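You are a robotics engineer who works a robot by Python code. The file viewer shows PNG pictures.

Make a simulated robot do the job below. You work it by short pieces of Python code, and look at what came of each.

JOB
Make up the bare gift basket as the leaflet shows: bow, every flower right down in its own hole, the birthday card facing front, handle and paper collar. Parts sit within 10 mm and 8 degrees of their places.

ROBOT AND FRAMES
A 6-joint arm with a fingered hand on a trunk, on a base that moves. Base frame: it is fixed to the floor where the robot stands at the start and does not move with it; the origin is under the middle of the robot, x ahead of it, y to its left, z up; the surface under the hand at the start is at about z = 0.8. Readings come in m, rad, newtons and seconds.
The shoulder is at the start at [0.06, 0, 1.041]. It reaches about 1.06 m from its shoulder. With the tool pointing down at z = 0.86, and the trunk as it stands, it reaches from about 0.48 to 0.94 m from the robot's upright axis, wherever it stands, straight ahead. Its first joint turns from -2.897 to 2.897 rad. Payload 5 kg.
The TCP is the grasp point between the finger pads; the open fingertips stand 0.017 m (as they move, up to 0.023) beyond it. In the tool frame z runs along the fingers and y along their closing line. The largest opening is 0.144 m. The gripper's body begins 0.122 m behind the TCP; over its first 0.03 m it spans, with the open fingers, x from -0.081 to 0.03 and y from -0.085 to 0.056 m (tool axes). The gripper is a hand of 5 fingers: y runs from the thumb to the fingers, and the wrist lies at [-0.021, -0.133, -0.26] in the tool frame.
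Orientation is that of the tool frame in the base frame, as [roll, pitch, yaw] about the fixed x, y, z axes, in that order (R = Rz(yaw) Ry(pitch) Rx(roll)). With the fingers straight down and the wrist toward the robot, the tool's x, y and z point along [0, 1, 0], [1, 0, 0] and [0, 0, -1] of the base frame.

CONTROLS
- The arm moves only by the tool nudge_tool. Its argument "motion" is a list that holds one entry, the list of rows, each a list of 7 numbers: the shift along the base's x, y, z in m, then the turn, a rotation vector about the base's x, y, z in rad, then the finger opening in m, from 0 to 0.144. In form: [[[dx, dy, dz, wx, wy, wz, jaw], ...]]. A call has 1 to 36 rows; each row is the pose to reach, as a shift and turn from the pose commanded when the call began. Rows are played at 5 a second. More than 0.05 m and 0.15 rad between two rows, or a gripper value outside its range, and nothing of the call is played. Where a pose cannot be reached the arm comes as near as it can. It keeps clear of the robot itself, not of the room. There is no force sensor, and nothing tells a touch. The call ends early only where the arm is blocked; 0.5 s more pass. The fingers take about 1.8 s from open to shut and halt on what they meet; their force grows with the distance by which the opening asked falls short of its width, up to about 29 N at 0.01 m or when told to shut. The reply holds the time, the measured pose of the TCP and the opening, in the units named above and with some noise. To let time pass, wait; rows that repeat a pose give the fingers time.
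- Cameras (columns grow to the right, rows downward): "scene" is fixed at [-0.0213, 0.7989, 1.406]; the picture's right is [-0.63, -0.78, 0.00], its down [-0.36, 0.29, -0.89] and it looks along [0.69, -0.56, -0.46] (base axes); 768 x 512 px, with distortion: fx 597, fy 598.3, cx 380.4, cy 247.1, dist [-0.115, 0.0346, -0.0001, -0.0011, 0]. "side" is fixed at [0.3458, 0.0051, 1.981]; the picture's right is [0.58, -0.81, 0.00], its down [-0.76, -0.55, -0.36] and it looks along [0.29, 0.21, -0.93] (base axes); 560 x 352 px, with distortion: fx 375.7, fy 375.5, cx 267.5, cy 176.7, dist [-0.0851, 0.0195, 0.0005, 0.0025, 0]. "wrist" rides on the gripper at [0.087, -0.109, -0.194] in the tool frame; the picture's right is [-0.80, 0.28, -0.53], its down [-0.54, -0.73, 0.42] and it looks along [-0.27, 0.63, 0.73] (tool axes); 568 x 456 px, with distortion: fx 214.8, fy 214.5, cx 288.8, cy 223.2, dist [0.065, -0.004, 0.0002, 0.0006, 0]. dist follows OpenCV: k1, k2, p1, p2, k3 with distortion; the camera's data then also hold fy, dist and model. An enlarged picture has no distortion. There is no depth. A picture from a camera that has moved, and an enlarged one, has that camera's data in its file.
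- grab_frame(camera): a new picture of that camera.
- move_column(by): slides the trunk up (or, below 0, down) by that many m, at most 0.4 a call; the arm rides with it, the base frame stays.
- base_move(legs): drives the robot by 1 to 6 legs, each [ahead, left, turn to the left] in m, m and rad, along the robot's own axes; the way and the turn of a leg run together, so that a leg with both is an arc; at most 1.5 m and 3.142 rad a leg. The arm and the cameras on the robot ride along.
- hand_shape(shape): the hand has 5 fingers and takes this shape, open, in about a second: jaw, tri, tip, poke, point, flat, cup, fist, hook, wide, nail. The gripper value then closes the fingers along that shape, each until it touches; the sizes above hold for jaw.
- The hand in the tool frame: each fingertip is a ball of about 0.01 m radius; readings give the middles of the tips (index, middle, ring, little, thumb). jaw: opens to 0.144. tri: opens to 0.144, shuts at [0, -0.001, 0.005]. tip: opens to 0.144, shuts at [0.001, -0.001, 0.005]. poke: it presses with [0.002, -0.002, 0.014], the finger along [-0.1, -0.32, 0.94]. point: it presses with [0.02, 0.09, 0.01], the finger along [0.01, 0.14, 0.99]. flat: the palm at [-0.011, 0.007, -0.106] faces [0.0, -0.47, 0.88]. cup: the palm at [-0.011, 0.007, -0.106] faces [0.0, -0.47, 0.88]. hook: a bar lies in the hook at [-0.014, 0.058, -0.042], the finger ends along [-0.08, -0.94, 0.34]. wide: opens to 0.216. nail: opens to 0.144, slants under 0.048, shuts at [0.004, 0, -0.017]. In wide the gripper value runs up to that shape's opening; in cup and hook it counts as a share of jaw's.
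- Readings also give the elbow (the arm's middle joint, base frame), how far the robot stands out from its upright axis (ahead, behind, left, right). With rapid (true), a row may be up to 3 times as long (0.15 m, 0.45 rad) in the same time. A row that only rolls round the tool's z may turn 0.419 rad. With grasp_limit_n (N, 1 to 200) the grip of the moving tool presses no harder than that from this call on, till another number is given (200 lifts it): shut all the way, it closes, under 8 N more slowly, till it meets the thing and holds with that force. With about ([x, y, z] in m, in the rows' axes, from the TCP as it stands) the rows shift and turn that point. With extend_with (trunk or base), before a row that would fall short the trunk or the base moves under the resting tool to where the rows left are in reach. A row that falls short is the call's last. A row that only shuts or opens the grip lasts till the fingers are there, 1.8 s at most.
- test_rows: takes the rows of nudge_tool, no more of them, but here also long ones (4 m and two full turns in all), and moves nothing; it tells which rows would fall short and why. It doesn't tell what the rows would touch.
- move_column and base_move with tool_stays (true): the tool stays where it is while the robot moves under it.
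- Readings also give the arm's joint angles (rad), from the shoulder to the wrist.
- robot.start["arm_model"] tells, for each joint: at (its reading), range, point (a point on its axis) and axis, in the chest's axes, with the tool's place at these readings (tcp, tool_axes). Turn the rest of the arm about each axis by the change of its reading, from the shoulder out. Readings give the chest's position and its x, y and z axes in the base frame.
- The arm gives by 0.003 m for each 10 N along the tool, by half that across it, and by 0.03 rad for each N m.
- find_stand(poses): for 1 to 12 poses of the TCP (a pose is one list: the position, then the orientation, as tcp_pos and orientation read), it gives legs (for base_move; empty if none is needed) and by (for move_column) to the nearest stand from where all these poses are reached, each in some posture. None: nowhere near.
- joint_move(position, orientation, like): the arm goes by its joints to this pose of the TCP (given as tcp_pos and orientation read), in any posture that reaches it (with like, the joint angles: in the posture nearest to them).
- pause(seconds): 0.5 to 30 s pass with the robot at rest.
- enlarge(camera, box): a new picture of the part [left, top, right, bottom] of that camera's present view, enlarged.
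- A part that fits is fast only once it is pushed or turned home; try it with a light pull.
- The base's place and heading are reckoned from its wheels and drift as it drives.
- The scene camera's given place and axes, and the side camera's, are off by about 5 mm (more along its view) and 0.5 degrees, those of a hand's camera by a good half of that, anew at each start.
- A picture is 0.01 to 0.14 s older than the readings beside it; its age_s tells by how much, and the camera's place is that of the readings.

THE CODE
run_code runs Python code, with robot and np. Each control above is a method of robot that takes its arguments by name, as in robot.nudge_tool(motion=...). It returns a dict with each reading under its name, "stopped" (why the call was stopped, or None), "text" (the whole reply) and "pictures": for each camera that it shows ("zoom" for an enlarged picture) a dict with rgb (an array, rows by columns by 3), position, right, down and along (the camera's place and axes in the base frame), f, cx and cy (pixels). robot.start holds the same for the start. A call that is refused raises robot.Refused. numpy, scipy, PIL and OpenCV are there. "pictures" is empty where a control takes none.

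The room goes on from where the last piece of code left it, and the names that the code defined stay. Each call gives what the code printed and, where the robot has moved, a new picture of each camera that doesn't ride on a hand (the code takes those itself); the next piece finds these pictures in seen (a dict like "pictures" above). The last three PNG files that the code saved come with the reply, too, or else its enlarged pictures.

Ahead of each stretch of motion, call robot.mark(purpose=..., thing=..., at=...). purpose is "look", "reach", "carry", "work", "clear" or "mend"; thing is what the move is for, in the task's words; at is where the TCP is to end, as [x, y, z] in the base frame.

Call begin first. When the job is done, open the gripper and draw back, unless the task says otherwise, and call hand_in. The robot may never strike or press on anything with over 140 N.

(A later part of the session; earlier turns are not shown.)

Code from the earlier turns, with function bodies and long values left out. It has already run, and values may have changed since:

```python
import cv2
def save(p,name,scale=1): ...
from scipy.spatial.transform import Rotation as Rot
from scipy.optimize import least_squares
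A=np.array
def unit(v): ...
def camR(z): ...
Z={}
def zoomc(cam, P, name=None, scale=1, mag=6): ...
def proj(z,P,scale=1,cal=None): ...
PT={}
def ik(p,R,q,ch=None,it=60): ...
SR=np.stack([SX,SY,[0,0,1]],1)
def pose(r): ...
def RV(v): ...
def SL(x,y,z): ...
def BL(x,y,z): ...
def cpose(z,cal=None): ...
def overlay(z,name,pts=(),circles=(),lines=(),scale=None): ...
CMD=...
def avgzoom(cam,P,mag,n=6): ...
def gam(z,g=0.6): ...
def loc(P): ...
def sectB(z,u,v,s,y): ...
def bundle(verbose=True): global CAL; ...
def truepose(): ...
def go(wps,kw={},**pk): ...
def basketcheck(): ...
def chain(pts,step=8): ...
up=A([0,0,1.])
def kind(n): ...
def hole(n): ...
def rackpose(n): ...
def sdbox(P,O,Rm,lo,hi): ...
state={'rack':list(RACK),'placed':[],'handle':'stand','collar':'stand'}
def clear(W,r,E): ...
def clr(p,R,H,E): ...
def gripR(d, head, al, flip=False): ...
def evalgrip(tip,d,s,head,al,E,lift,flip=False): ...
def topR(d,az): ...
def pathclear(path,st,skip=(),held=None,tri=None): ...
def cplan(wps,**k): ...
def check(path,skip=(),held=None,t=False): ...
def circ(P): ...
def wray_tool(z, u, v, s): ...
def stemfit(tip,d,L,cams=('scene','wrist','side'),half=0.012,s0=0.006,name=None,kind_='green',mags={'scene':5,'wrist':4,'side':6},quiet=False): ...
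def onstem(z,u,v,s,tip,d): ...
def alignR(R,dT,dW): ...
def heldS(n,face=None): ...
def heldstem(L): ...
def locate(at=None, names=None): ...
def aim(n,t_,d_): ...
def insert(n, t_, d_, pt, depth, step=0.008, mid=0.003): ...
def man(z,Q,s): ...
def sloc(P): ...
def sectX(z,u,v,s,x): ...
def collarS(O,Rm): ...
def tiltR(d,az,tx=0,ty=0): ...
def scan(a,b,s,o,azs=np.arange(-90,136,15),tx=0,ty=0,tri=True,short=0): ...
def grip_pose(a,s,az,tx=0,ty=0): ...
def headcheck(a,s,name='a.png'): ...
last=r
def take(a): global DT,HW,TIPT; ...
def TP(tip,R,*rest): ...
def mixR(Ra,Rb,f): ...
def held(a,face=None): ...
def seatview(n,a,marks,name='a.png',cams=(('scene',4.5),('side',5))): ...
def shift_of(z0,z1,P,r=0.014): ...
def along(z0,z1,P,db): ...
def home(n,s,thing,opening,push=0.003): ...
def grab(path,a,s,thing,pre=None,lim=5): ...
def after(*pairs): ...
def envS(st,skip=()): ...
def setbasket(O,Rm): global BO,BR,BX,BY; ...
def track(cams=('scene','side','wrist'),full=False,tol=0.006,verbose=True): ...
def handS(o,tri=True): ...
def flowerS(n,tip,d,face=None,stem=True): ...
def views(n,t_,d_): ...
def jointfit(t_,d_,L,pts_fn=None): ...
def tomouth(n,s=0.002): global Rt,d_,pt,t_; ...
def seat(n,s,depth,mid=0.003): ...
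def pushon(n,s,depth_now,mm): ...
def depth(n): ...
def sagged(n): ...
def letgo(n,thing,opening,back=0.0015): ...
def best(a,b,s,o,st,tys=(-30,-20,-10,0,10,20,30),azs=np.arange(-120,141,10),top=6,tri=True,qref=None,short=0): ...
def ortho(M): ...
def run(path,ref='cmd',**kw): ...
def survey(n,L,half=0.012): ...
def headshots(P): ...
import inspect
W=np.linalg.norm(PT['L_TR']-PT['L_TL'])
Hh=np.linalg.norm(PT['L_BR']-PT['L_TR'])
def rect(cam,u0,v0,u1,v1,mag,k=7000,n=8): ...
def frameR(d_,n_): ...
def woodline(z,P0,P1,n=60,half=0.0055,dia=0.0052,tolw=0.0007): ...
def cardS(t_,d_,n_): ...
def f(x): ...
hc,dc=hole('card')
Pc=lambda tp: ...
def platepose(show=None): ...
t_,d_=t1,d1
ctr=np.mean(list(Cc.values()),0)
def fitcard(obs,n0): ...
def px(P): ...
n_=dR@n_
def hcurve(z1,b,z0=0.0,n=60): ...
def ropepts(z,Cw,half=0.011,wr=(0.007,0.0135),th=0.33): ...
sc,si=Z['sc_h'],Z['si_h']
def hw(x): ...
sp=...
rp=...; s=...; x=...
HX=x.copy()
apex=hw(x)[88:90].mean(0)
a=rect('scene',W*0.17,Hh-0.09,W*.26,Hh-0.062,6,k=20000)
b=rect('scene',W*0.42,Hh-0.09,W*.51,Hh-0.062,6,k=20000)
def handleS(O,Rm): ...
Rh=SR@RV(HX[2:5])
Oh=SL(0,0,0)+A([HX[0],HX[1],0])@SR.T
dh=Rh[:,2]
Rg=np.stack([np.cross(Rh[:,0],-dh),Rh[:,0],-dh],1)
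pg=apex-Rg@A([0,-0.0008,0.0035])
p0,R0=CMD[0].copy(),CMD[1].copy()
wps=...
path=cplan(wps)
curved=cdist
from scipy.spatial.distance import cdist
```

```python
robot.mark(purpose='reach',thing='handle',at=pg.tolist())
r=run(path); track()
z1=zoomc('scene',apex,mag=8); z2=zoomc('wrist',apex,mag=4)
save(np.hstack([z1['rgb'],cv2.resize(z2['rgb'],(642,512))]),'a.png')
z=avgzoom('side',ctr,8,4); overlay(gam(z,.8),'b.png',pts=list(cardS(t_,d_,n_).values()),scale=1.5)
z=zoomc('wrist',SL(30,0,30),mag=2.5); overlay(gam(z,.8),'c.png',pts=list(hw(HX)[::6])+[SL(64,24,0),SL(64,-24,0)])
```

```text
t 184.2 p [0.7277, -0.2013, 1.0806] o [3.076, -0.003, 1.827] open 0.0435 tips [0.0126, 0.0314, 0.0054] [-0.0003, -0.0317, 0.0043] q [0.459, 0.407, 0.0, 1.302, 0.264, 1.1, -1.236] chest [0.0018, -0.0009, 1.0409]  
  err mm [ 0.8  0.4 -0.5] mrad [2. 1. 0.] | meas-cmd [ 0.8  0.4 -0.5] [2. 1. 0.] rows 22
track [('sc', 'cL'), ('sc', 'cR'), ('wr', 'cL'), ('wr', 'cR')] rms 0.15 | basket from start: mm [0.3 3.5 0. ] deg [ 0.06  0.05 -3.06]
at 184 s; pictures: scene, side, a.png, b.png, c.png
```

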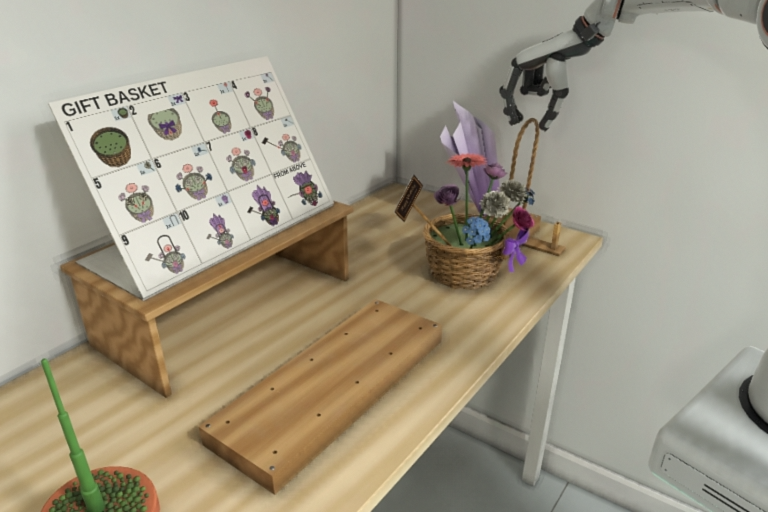

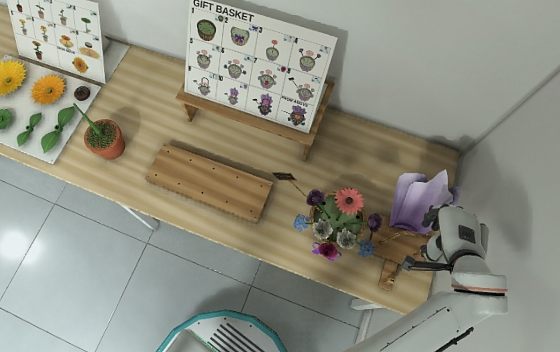

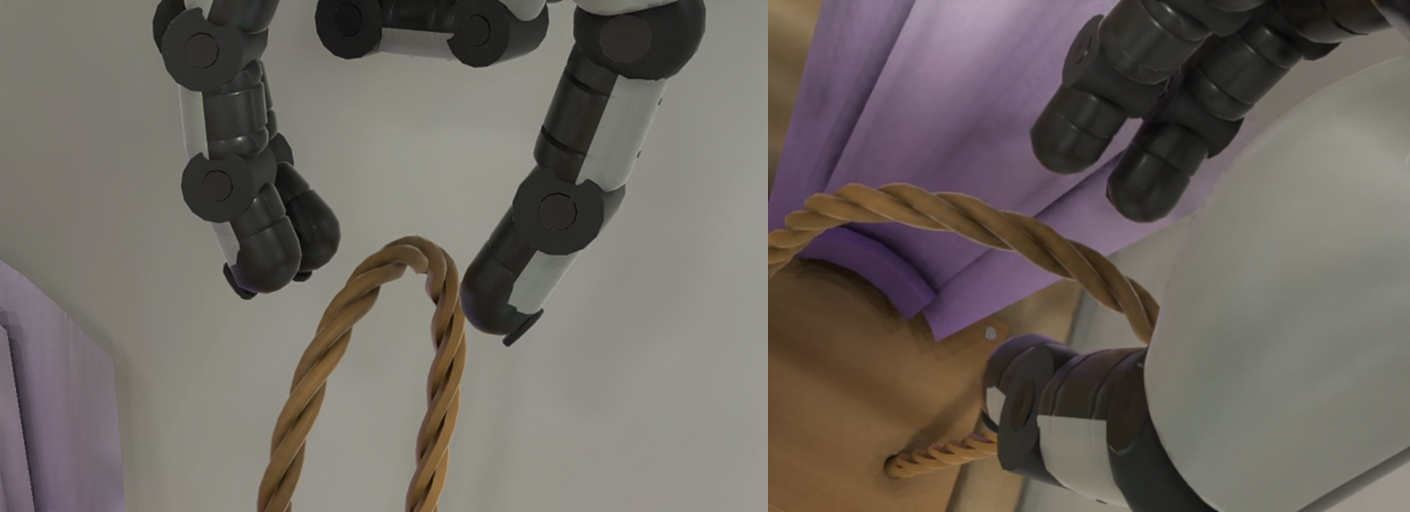

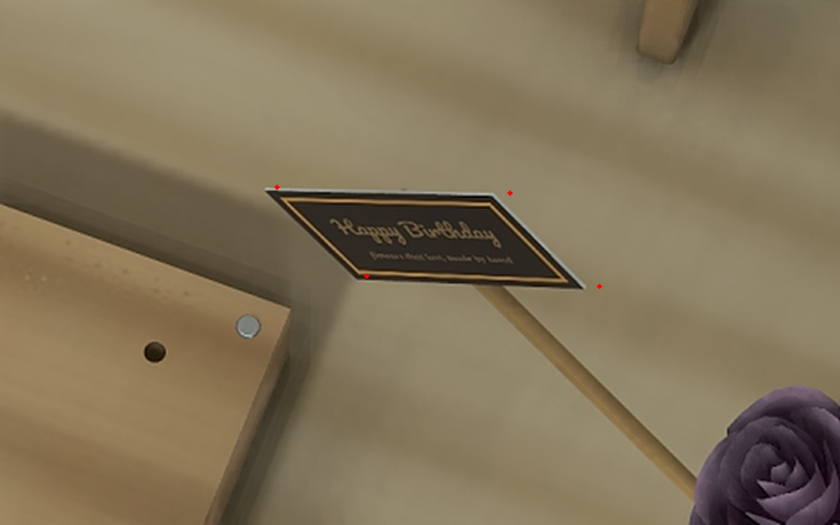

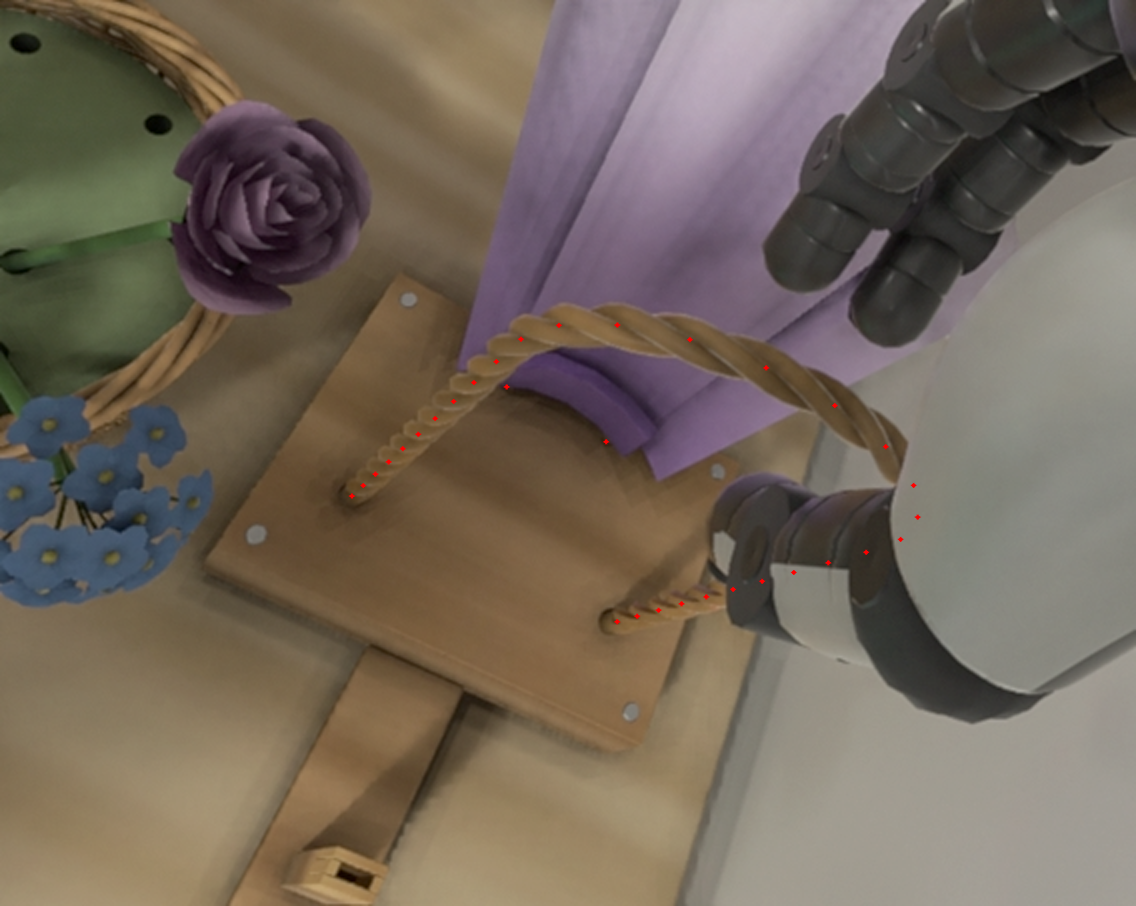

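```python
p,R=pose(last); F=[p+R@A(f) for f in last['fingertips']]
overlay(gam(z1,.8),'a.png',pts=[apex,p+R@A([0,0,.0045])],circles=[(F[i],.01) for i in(0,1,4)])
print((apex-p)@R*1000)
```

```text
[-0.2326 -1.6062  2.9704]
at 184 s; pictures: a.png
```

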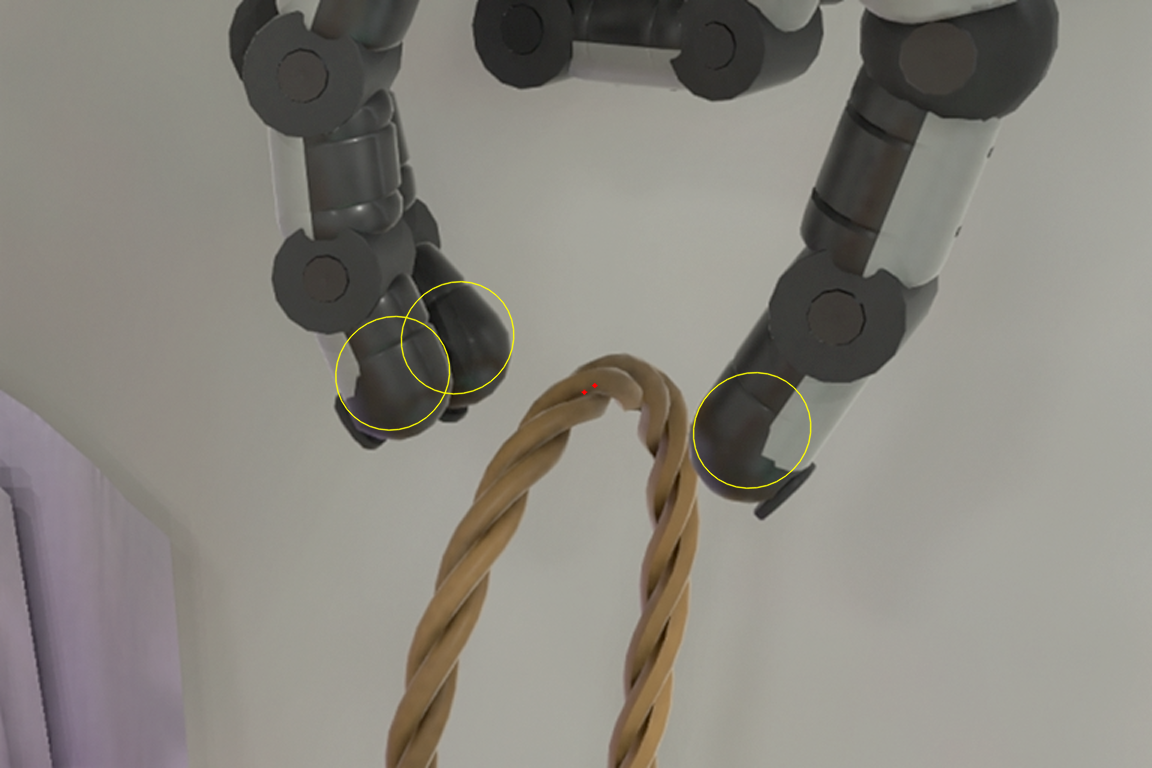

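```python
pc=CMD[0]+dh*0.002
run([(pc,CMD[1],0.0)]*3,grasp_limit_n=8); print(last['fingertips'])
z1=zoomc('scene',apex-up*0.02,mag=6); z2=zoomc('wrist',SL(0,0,150),mag=3)
overlay(gam(z1,.8),'a.png',pts=hw(HX)[::4]); overlay(gam(z2,.8),'b.png',pts=hw(HX)[::4],scale=1.6)
```

```text
t 185.3 p [0.7272, -0.2014, 1.083] o [3.076, -0.003, 1.827] open 0.0234 tips [0.0132, 0.0195, 0.0052] [0.001, -0.0229, 0.0037] q [0.459, 0.403, 0.0, 1.3, 0.26, 1.103, -1.232] chest [0.0018, -0.0009, 1.0409]  
  err mm [ 0.4  0.4 -0.1] mrad [2. 1. 0.] | meas-cmd [ 0.4  0.4 -0.1] [2. 1. 0.] rows 3
[[0.0132, 0.0195, 0.0052], [-0.0131, 0.0191, 0.0049], [-0.0348, -0.01, -0.0788], [-0.0513, -0.0118, -0.0871], [0.001, -0.0229, 0.0037]]
at 186 s; pictures: scene, side, a.png, b.png
```

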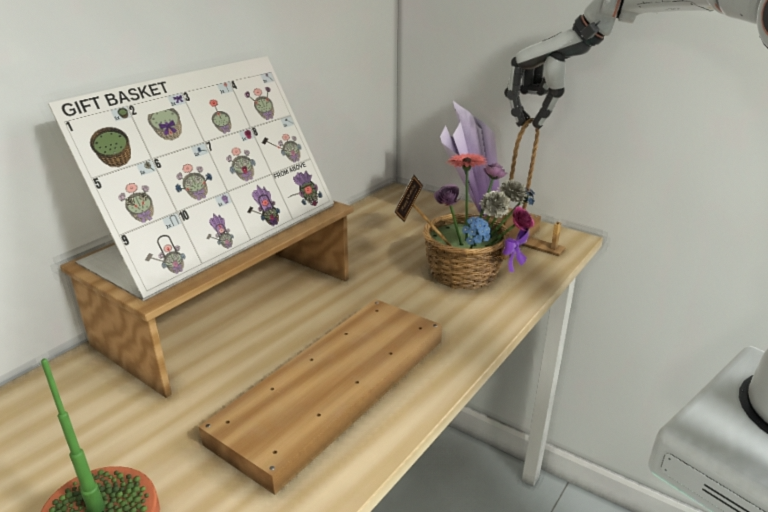

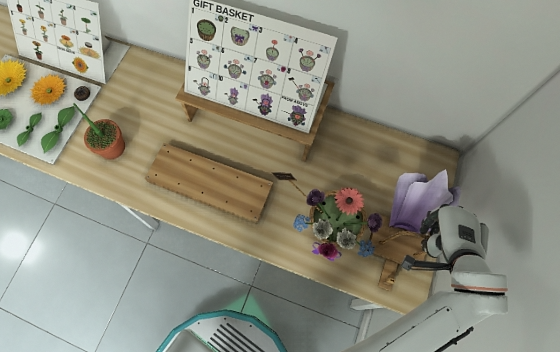

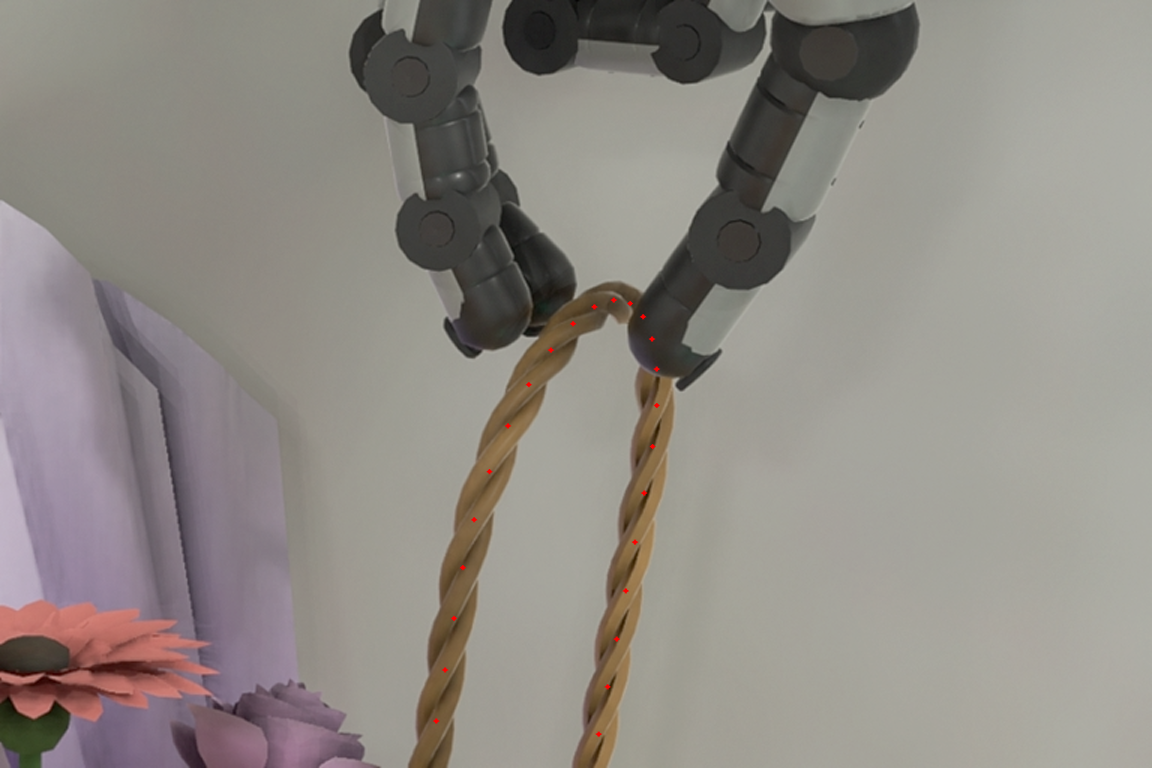

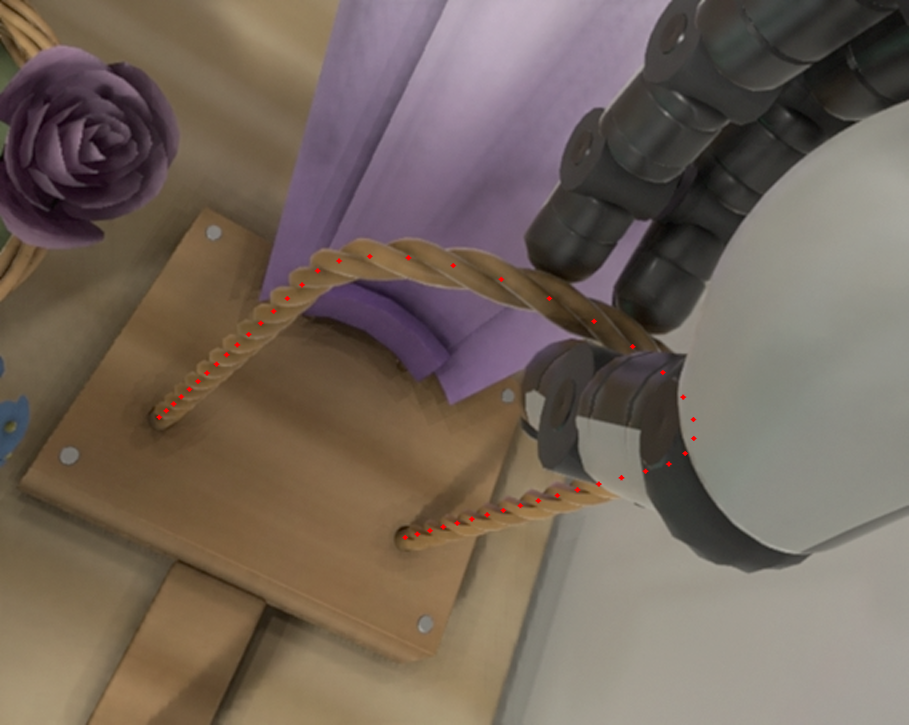

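```python
run([(CMD[0],CMD[1],0.0)]*3); print(last['fingertips'])
z1=zoomc('scene',apex-up*0.02,mag=6); z2=zoomc('wrist',SL(0,0,150),mag=3)
overlay(gam(z1,.8),'a.png',pts=hw(HX)[::4]); overlay(gam(z2,.8),'b.png',pts=hw(HX)[::4],scale=1.6)
```

```text
t 186.9 p [0.7272, -0.2015, 1.0832] o [3.076, -0.003, 1.827] open 0.0054 tips [0.0126, 0.0104, 0.0063] [0.0, -0.0156, 0.0035] q [0.459, 0.403, 0.0, 1.3, 0.26, 1.103, -1.232] chest [0.0018, -0.0009, 1.0409]  
  err mm [0.4 0.3 0.1] mrad [2. 1. 0.] | meas-cmd [0.4 0.3 0.1] [2. 1. 0.] rows 3
[[0.0126, 0.0104, 0.0063], [-0.0134, 0.011, 0.0047], [-0.0344, -0.0094, -0.088], [-0.0503, -0.01, -0.0965], [0.0, -0.0156, 0.0035]]
at 187 s; pictures: scene, side, a.png, b.png
```

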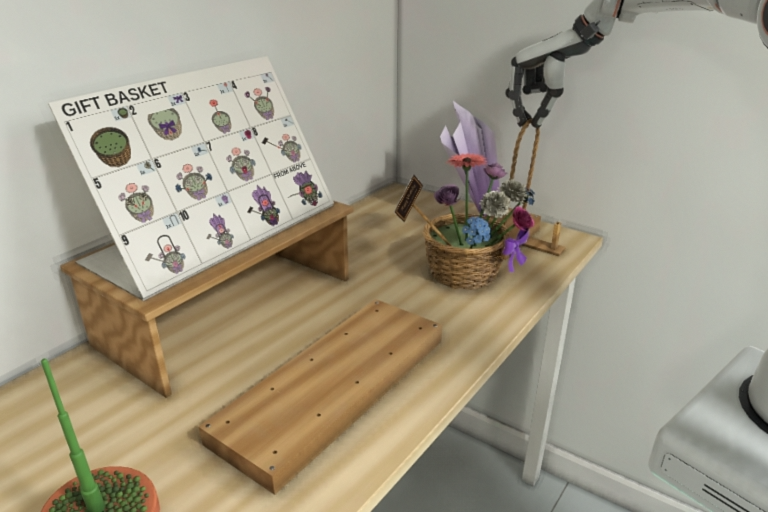

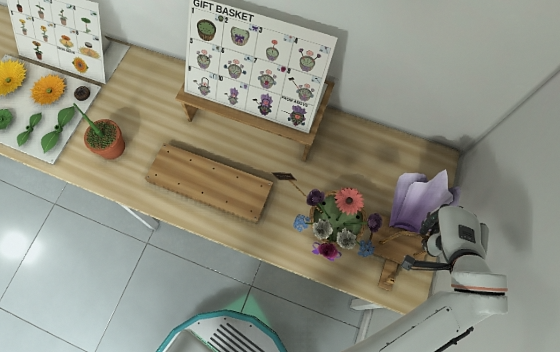

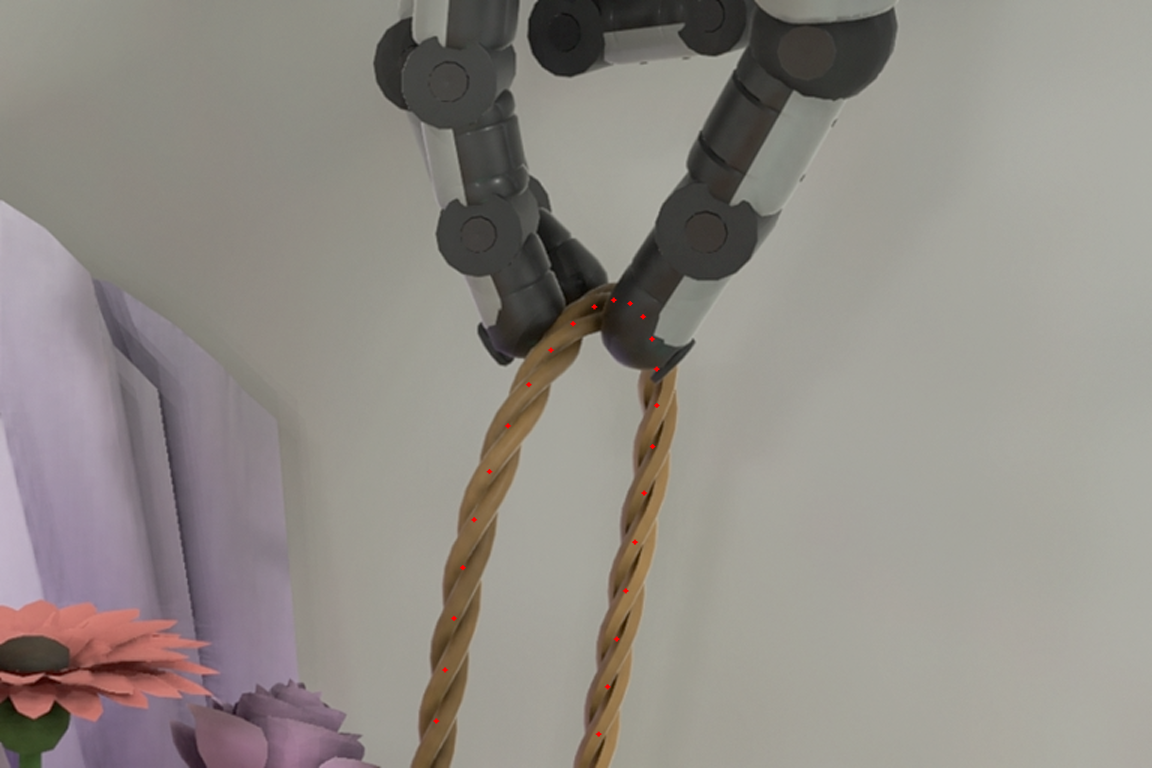

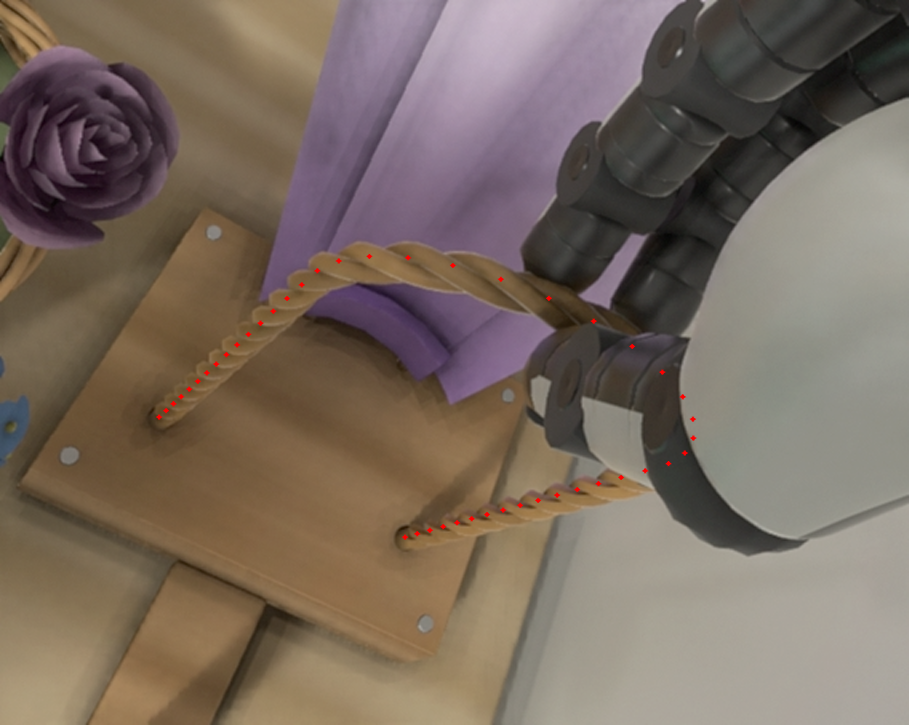

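```python
HW=last['opening']
Ot=Oh-dh*0.030                        # middle between the pin tips
HO,HR=(Ot-CMD[0])@CMD[1],CMD[1].T@Rh   # handle frame in the tool frame
def hmodel(n=26): return hcurve(.2213,.054,0.0,n=n)
def HP(O,Rm,*rest): R=Rm@HR.T; return (O-R@HO,R,0)+rest
def heldH(): Cw=hmodel(34); Cw=Cw[Cw[:,2]<0.25]; return np.c_[HO+Cw@HR.T,np.full(len(Cw),.005)]
E=envS(state,skip=('handle',)); Cm=hmodel(34)
print('Y\\X ',' '.join('%4d'%x for x in range(0,100,8)))
for Y in list(range(-210,1,15))+[8]:
    print('%4d'%Y,' '.join('%4d'%(1000*clear(BL(X,Y,42)+Cm@BR.T,np.full(len(Cm),.005),E).min()) for X in range(0,100,8)))
```

```text
Y\X     0    8   16   24   32   40   48   56   64   72   80   88   96
-210   37   38   40   41   34   26   19   12    5    0    0   -2   -6
-195   23   24   26   29   32   24   17    9    2   -2   -3   -2   -7
-180    8    9   13   16   22   26   18   11    5    0   -6   -9   -7
-165   -5   -3    0    6   12   19   26   20   14    9    3   -1   -7
-150  -18  -13   -6    0    8   15   23   27   23   16    8    1   -5
-135  -22  -15   -8   -1    6   12   15   17   21   14    6   -1   -6
-120   -9   -8   -1    3   10    9   10   11   14    8    1   -3   -5
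-105   -3    3    4    6    9   13   11    9    9    8    3   -1   -4
 -90   -7   -8   -9   -6   -1    2    8   11    4    0    0   -5  -10
 -75   -4   -6   -8   -4   -5   -7    0    7    3   -2   -8   -8   -4
 -60   -7   -8   -5   -3   -5   -6   -2    4   11    6    0   -4   -9
 -45  -14  -10   -5   -7   -5  -10   -3    4   12    9    9    5    0
 -30  -24  -16   -8   -4   -9   -3    1    9   11    9   10   14   13
 -15  -13   -9   -5   -2    0    5   10   11    9   10   13   17   22
   0   -3    1    4    9   13   11   10    9   11   13   17   22   28
   8   -9   -6    0    3    6    9    9   10    9   11   14   19   24
at 187 s; pictures: none, as the robot has not moved
```

```python
for zz in (60,145):
    print('z',zz); print('Y\\X ',' '.join('%4d'%x for x in range(0,100,8)))
    for Y in list(range(-210,1,15))+[8]:
        print('%4d'%Y,' '.join('%4d'%(1000*clear(BL(X,Y,zz)+Cm@BR.T,np.full(len(Cm),.005),E).min()) for X in range(0,100,8)))
for n in state['placed']:
    S=flowerS(n,*sagged(n),face=BX); L=A([loc(s[:3]) for s in S]); print(n,'top z',(L[:,2]+S[:,3]*1000).max().round(),'max X',(L[:,0]+S[:,3]*1000).max().round())
```

```text
z 60
Y\X     0    8   16   24   32   40   48   56   64   72   80   88   96
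-210   37   38   40   43   40   33   26   19   13    8    3    0   -5
-195   22   23   26   29   33   31   24   17   11    5    0    0   -5
-180    7    9   13   16   22   28   23   16    8    1   -5  -11   -7
-165   -6   -3    0    7   13   19   27   21   15    9    4   -1   -6
-150  -18  -13   -6    0    8   15   23   31   25   20   14    7    1
-135  -22  -15   -8   -1    6   14   22   30   27   20   12    6   -1
-120   -9   -8   -2    3   10   17   25   28   21   15    8    1   -2
-105   -2    3    4    7    9   14   19   24   22   15    7    0   -4
 -90   -6   -6   -7   -6   -1    2    8   14   13    8    4   -1   -6
 -75   -4   -5   -7   -4   -5   -6    0    8    8    0   -6   -7   -3
 -60   -7   -8   -5   -3   -4   -6   -2    4   11    6    0   -4  -10
 -45  -14  -10   -5   -6   -4   -8   -3    4   12   17   11    6    0
 -30  -24  -16   -8   -3   -8   -3    2    9   16   24   22   17   13
 -15  -13   -9   -5   -2    1    5   11   17   23   28   29   30   27
   0   -3    1    4    9   14   17   22   27   28   29   32   35   39
   8   -7   -6   -1    4    6   11   16   21   27   28   30   33   37
z 145
Y\X     0    8   16   24   32   40   48   56   64   72   80   88   96
-210   41   42   43   46   49   53   57   55   49   41   33   26   18
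-195   27   28   31   33   37   41   46   52   49   42   34   26   19
-180   15   16   18   21   26   31   36   43   43   38   33   29   23
-165    2    4    8   11   16   22   29   36   41   36   31   27   24
-150   -6   -3    1    4   10   17   25   32   40   38   33   29   27
-135   -8   -5   -2    3   10   18   25   33   41   44   40   35   28
-120   -2    0    4   10   16   22   29   35   40   44   37   31   24
-105    4    3    4    6    9   14   19   24   30   36   34   26   19
 -90   -7   -8   -9   -6   -1    2    8   14   21   28   34   27   20
 -75   -4   -6   -8   -4   -5   -6    0    8   14   22   29   31   26
 -60   -8   -9   -5   -3   -4   -6   -2    4   11   19   27   27   24
 -45   -5   -8   -4   -6   -4   -8   -3    4   12   20   28   28   26
 -30   -8   -8   -6   -4   -8   -3    2    9   16   24   31   34   32
 -15   -6   -6   -5   -2    0    5   11   17   23   30   37   43   42
   0    7    7    9   10   13   17   22   27   32   39   45   51   53
   8    0    0    1    3    6   11   16   21   28   34   40   47   54
ger top z 171.0 max X 48.0
pR top z 149.0 max X 20.0
pL top z 150.0 max X 20.0
wR top z 139.0 max X -19.0
wL top z 139.0 max X -19.0
bR top z 106.0 max X -21.0
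bL top z 106.0 max X -21.0
red top z 105.0 max X -35.0
card top z 183.0 max X 24.0
at 187 s; pictures: none, as the robot has not moved
```

```python
Rmid=mixR(Rh,BR,0.6)
wps=[HP(Ot+dh*0.042,Rh,0.016),HP(BL(16,-196,110),Rmid),HP(BL(34,-150,195),BR),HP(BL(34,-30,203),BR,0.03),HP(BL(33,0,186),BR,0.02)]
path=cplan(wps,blend=0.7); check(path,skip=('handle',),held=heldH(),t=True); print(A([loc(p+R@HO) for p,R,j in path]).round(0))
```

```text
rows 18 clear [-24, -24, -11, 7, 31, 29, 27, 24, 17, 21, 34, 38, 26, 25, 26, 22, 21, 22]
ik err 0.0504 max dq [0.05 0.21 0.   0.46 0.16 0.3  0.07] end [ 0.07  0.49  0.    0.52 -0.37  1.79 -0.79] min|q5| 1.10
would fall short: row 8, 9, 10, 11, 12, 13, 14, 15, 16, 17, 18 (row 8: the arm is stretched; short by 0.005 m and 0.0 rad; the last pose is in reach with the trunk moved by 0.05 m; with extend_with the robot looks for a place from which the rows are in reach)
[[   0. -206.  -69.]
 [  -0. -206.  -57.]
 [  -1. -206.  -41.]
 [  -0. -205.  -19.]
 [   3. -203.   10.]
 [   7. -201.   43.]
 [  12. -198.   76.]
 [  16. -193.  108.]
 [  22. -181.  137.]
 [  28. -165.  165.]
 [  32. -146.  187.]
 [  34. -121.  196.]
 [  34.  -92.  199.]
 [  34.  -64.  201.]
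 [  34.  -37.  200.]
 [  34.  -17.  195.]
 [  33.   -4.  188.]
 [  33.   -0.  186.]]
at 187 s; pictures: scene, side
```

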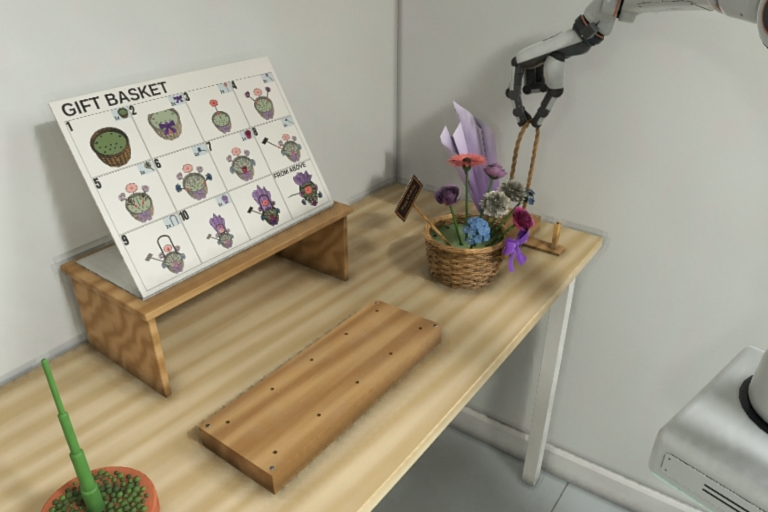

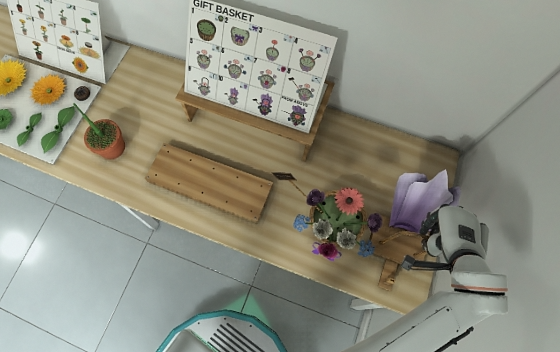

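```python
ch=np.eye(4); ch[:3,3]=A(last['chest position'])+[0,0,0.13]; q=A(last['joint angles'])
for p,R,j in path[4:]:
    q,e=ik(p,R,q,ch); print(q.round(2),round(e,4))
def ori(R): return Rot.from_matrix(R).as_euler('xyz').tolist()
ps=[]
for O,Rm in [(SL(64,0,0),SR),(SL(64,0,120),SR),(BL(60,0,80),BR),(BL(60,0,-5),BR)]:
    dpap=Rm@unit(A([96,0,243.])); y=np.cross(Rm[:,1],dpap); R=np.stack([np.cross(y,-dpap),y,-dpap],1); P=O+Rm@A([.090,0,.218]); ps.append(P.tolist()+ori(R)); print(P)
print(robot.find_stand(poses=ps)['text'][:400])
```

```text
[ 0.44  0.43  0.    1.38  0.32  0.99 -1.24] 0.0
[ 0.43  0.43  0.    1.29  0.24  1.07 -1.18] 0.0
[ 0.42  0.45  0.    1.18  0.16  1.17 -1.13] 0.0
[ 0.4   0.47  0.    1.07  0.08  1.26 -1.09] 0.0
[ 0.37  0.5   0.    0.95  0.01  1.36 -1.05] 0.0
[ 0.34  0.53  0.    0.83 -0.06  1.46 -1.01] 0.0
[ 0.31  0.56  0.    0.73 -0.13  1.54 -0.98] 0.0
[ 0.27  0.52  0.    0.76 -0.15  1.53 -0.94] 0.0
[ 0.22  0.47  0.    0.83 -0.15  1.49 -0.89] 0.0
[ 0.18  0.42  0.    0.9  -0.17  1.45 -0.83] 0.0
[ 0.13  0.38  0.    0.96 -0.18  1.42 -0.78] 0.0
[ 0.1   0.35  0.    1.02 -0.18  1.37 -0.73] 0.0
[ 0.08  0.33  0.    1.07 -0.18  1.34 -0.7 ] 0.0
[ 0.07  0.32  0.    1.08 -0.18  1.33 -0.7 ] 0.0
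[ 0.8918 -0.1581  1.0508]
[ 0.8918 -0.1581  1.1708]
[0.844  0.0369 1.1733]
[0.8439 0.037  1.0883]
legs: [[0.3, -0.075, 0.0]]
by: 0.1
at 187 s; pictures: scene, side
```

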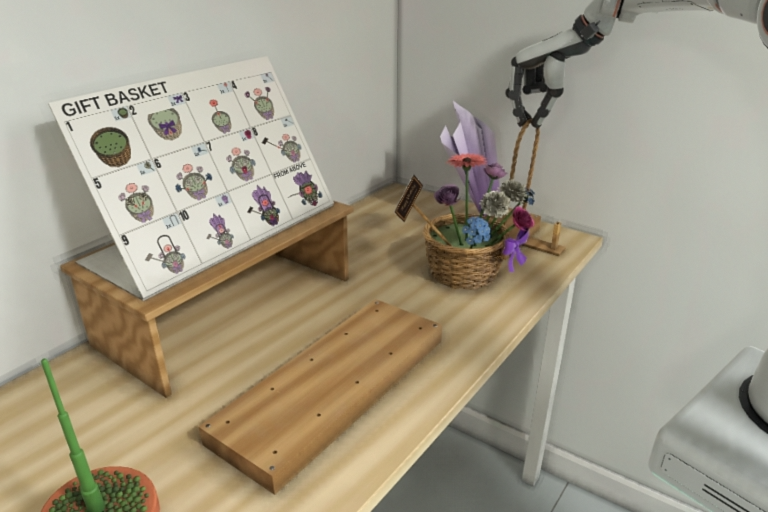

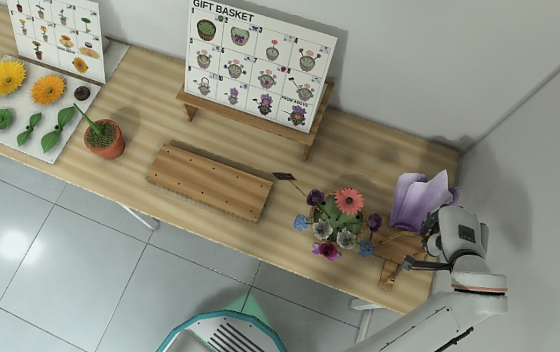

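```python
robot.mark(purpose='carry',thing='handle',at=HP(BL(32,0,-35),BR)[0].tolist())
c0=A(last['chest position']); pb=A(last['tcp_pos'])
last=robot.move_column(by=0.135); print(last['text']); dz=A(last['chest position'])-c0; print(dz,A(last['tcp_pos'])-pb)
CMD[0]=CMD[0]+A([0,0,dz[2]]); track(); pt,Rt=truepose(); Cw=pt+(HO+hmodel(40)@HR.T)@Rt.T
z1=zoomc('scene',Cw.mean(0),mag=3.3); z2=zoomc('wrist',Cw.mean(0)-up*.05,mag=3)
overlay(gam(z1,.8),'a.png',pts=Cw[::3]); overlay(gam(z2,.8),'b.png',pts=Cw[::3],scale=1.8)
```

```text
clock: 189.1
tcp_pos: [0.728, -0.2015, 1.2164]
orientation: [3.076, -0.003, 1.827]
opening: 0.0052
shape: tri
fingertips: [[0.0126, 0.0104, 0.0063], [-0.0134, 0.011, 0.0047], [-0.0361, -0.0063, -0.0919], [-0.0521, -0.0077, -0.1], [0.0005, -0.0158, 0.0037]]
joint angles: [0.457, 0.405, 0.0, 1.299, 0.26, 1.103, -1.232]
elbow: [0.2181, -0.0793, 1.4846]
trunk travel left (down, up): [-0.585, 0.005]
robot x, y, heading: [-0.0032, 0.0031, -0.006]
stands out: [0.798, 0.319, 0.319, 0.319]
chest position: [0.0007, 0.0003, 1.1754]
chest axes: [[1.0, 0.0, -0.0013], [0.0, 1.0, 0.0003], [0.0013, -0.0003, 1.0]]
[-0.0011  0.0012  0.1345] [0.0008 0.     0.1332]
track [('sc', 'cL'), ('sc', 'cR'), ('wr', 'cR')] rms 0.07 | basket from start: mm [0.4 3.4 0. ] deg [ 0.06  0.05 -3.  ]
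at 189 s; pictures: scene, side, a.png, b.png
```

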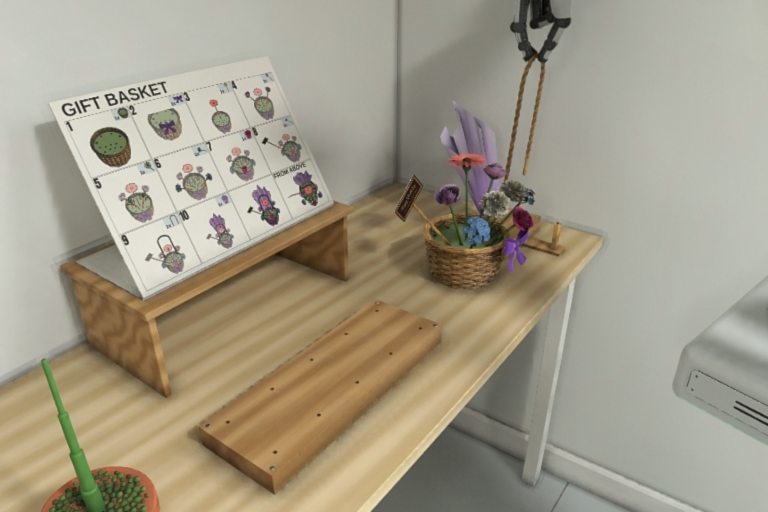

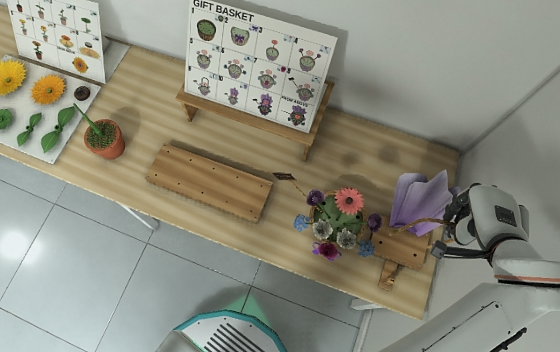

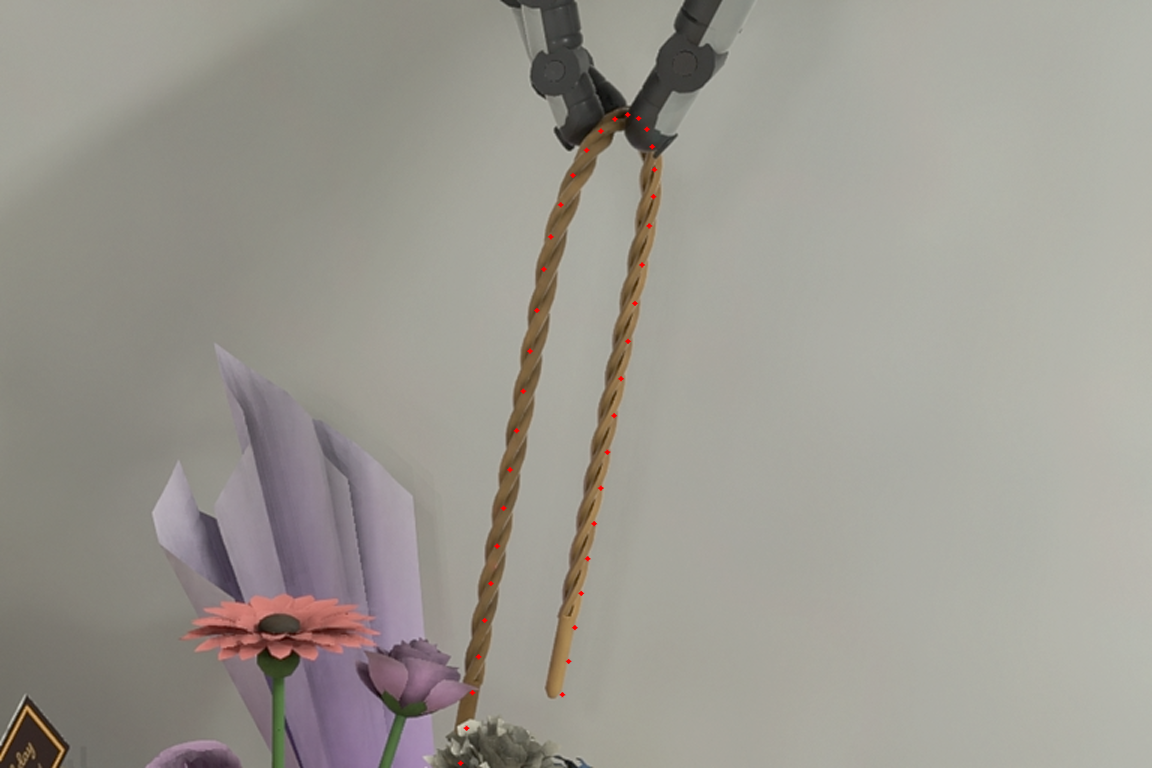

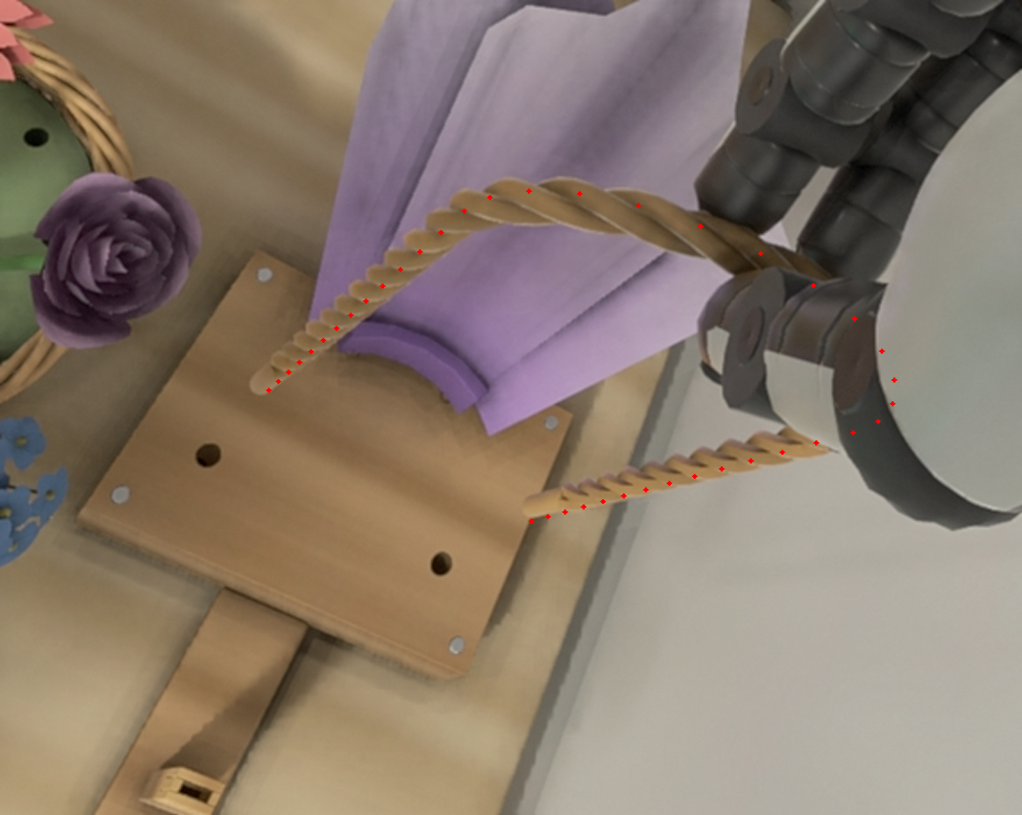

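```python
def hfit(zr,tips=(),prior=(0.004,0.03),lines=()):
    """zr: zooms for rope centre points; tips: (z,side,u,v,scale); lines: (z,pts)"""
    pt,Rt=truepose(); Ra=Rt@HR; Pa=pt+Rt@HO+Ra@A([0,0,.2753]); Cm=hmodel(60)-[0,0,.2753]
    W_=lambda x,C:Pa+x[:3]+C@(RV(x[3:6])@Ra).T
    x=np.zeros(6)
    for it in range(2):
        rp=[(z,ropepts(z,W_(x,Cm))) for z in zr]; rp=[(z,p) for z,p in rp if len(p)>5]
        def f(x):
            r=[curved(z,W_(x,Cm),p[:,:2])/0.8 for z,p in rp]+[curved(z,W_(x,Cm),A(p))/0.5 for z,p in lines]
            r+=[(proj(z,W_(x,A([0,sd*.0547,-.2753+.003])),s)-[u,v])/s/0.3 for z,sd,u,v,s in tips]
            return np.r_[np.concatenate(r),x[:3]/prior[0],x[3:]/prior[1]]
        s=least_squares(f,x,loss='soft_l1',x_scale=.001); x=s.x
    Rm=RV(x[3:])@Ra; O=W_(x,A([0,0,-.2753])); print('hfit n',[len(p) for z,p in rp],'shift',(x[:3]@BR*1000).round(1),'turn',np.degrees(x[3:]@BR).round(2),'rms %.2f'%np.sqrt(np.mean(s.fun**2)),s.fun[-6-2*len(tips):-6].round(1))
    return O,Rm,pt,Rt
O,Rm,pt,Rt=hfit([z1],[(z2,1,260,383,1.8),(z2,-1,531,509,1.8),(z1,-1,553,691,1.5)])
print(loc(O),(pt-CMD[0])*1000)
HO,HR=(O-pt)@Rt,Rt.T@Rm
wps=[HP(BL(16,-196,125),mixR(Rm,BR,0.5)),HP(BL(34,-152,193),BR),HP(BL(34,-35,200),BR,0.03),HP(BL(32.5,0,186),BR,0.02)]
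path=cplan(wps,blend=0.7); check(path,skip=('handle',),held=heldH(),t=True)
```

```text
hfit n [152] shift [-0.6 -0.6 -0.3] turn [ 0.8  -0.46  1.75] rms 0.86 [ 1.1  0.5 -5.6 -2.5  0.4 -0.2]
[   3.  -202.3   61. ] [ 1.3855 -0.163  -1.0346]
rows 13 clear [30, 27, 23, 20, 26, 37, 34, 24, 23, 23, 20, 20, 22]
ik err 0.0000 max dq [0.04 0.05 0.   0.13 0.09 0.09 0.07] end [ 0.06  0.32  0.    1.09 -0.21  1.31 -0.65] min|q5| 1.12
every row is in reach
at 189 s; pictures: scene, side
```

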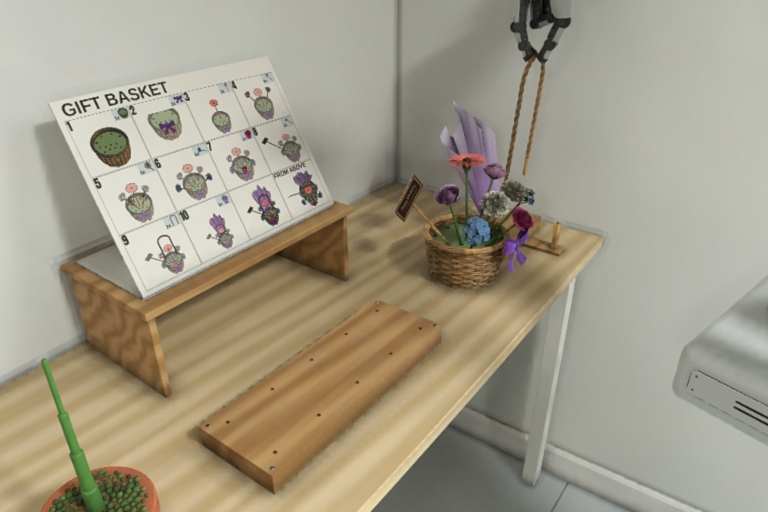

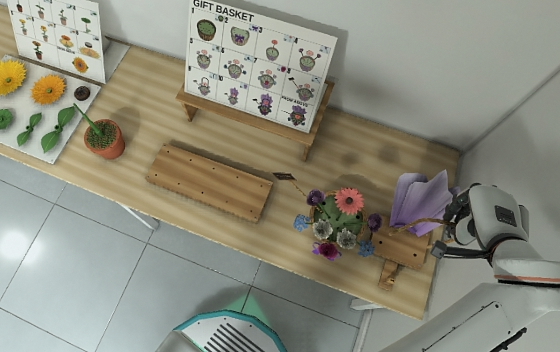

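```python
r=run(path); track(); pt,Rt=truepose(); Cw=pt+(HO+hmodel(40)@HR.T)@Rt.T
z1=avgzoom('scene',Cw.mean(0)-up*0.04,3.3,4); z2=avgzoom('wrist',pt+Rt@HO,4.5,4); z3=avgzoom('side',pt+Rt@HO-up*0.05,5,4)
ex_=[PT['hL'],PT['hR']]
overlay(gam(z1,.8),'a.png',pts=list(Cw[::3])+[Cw[-1]]); overlay(gam(z2,.8),'b.png',pts=list(Cw[::3])+[Cw[-1]]+ex_,scale=2); overlay(gam(z3,.8),'c.png',pts=list(Cw[::3])+[Cw[-1]]+ex_,scale=2)
```

```text
t 192.6 p [0.7312, 0.0124, 1.3423] o [-3.131, 0.013, 1.767] open 0.0052 tips [0.0126, 0.0104, 0.0063] [0.0005, -0.0158, 0.0037] q [0.058, 0.319, 0.0, 1.086, -0.216, 1.321, -0.653] chest [0.0015, 0.0006, 1.1754]  
  err mm [ 0.1  0.9 -0.1] mrad [1. 2. 0.] | meas-cmd [ 0.1  0.9 -0.1] [1. 2. 0.] rows 13
track [('sc', 'cL'), ('sc', 'cR')] rms 0.00 | basket from start: mm [0.4 3.3 0. ] deg [ 0.06  0.05 -3.05]
at 193 s; pictures: scene, side, a.png, b.png, c.png
```

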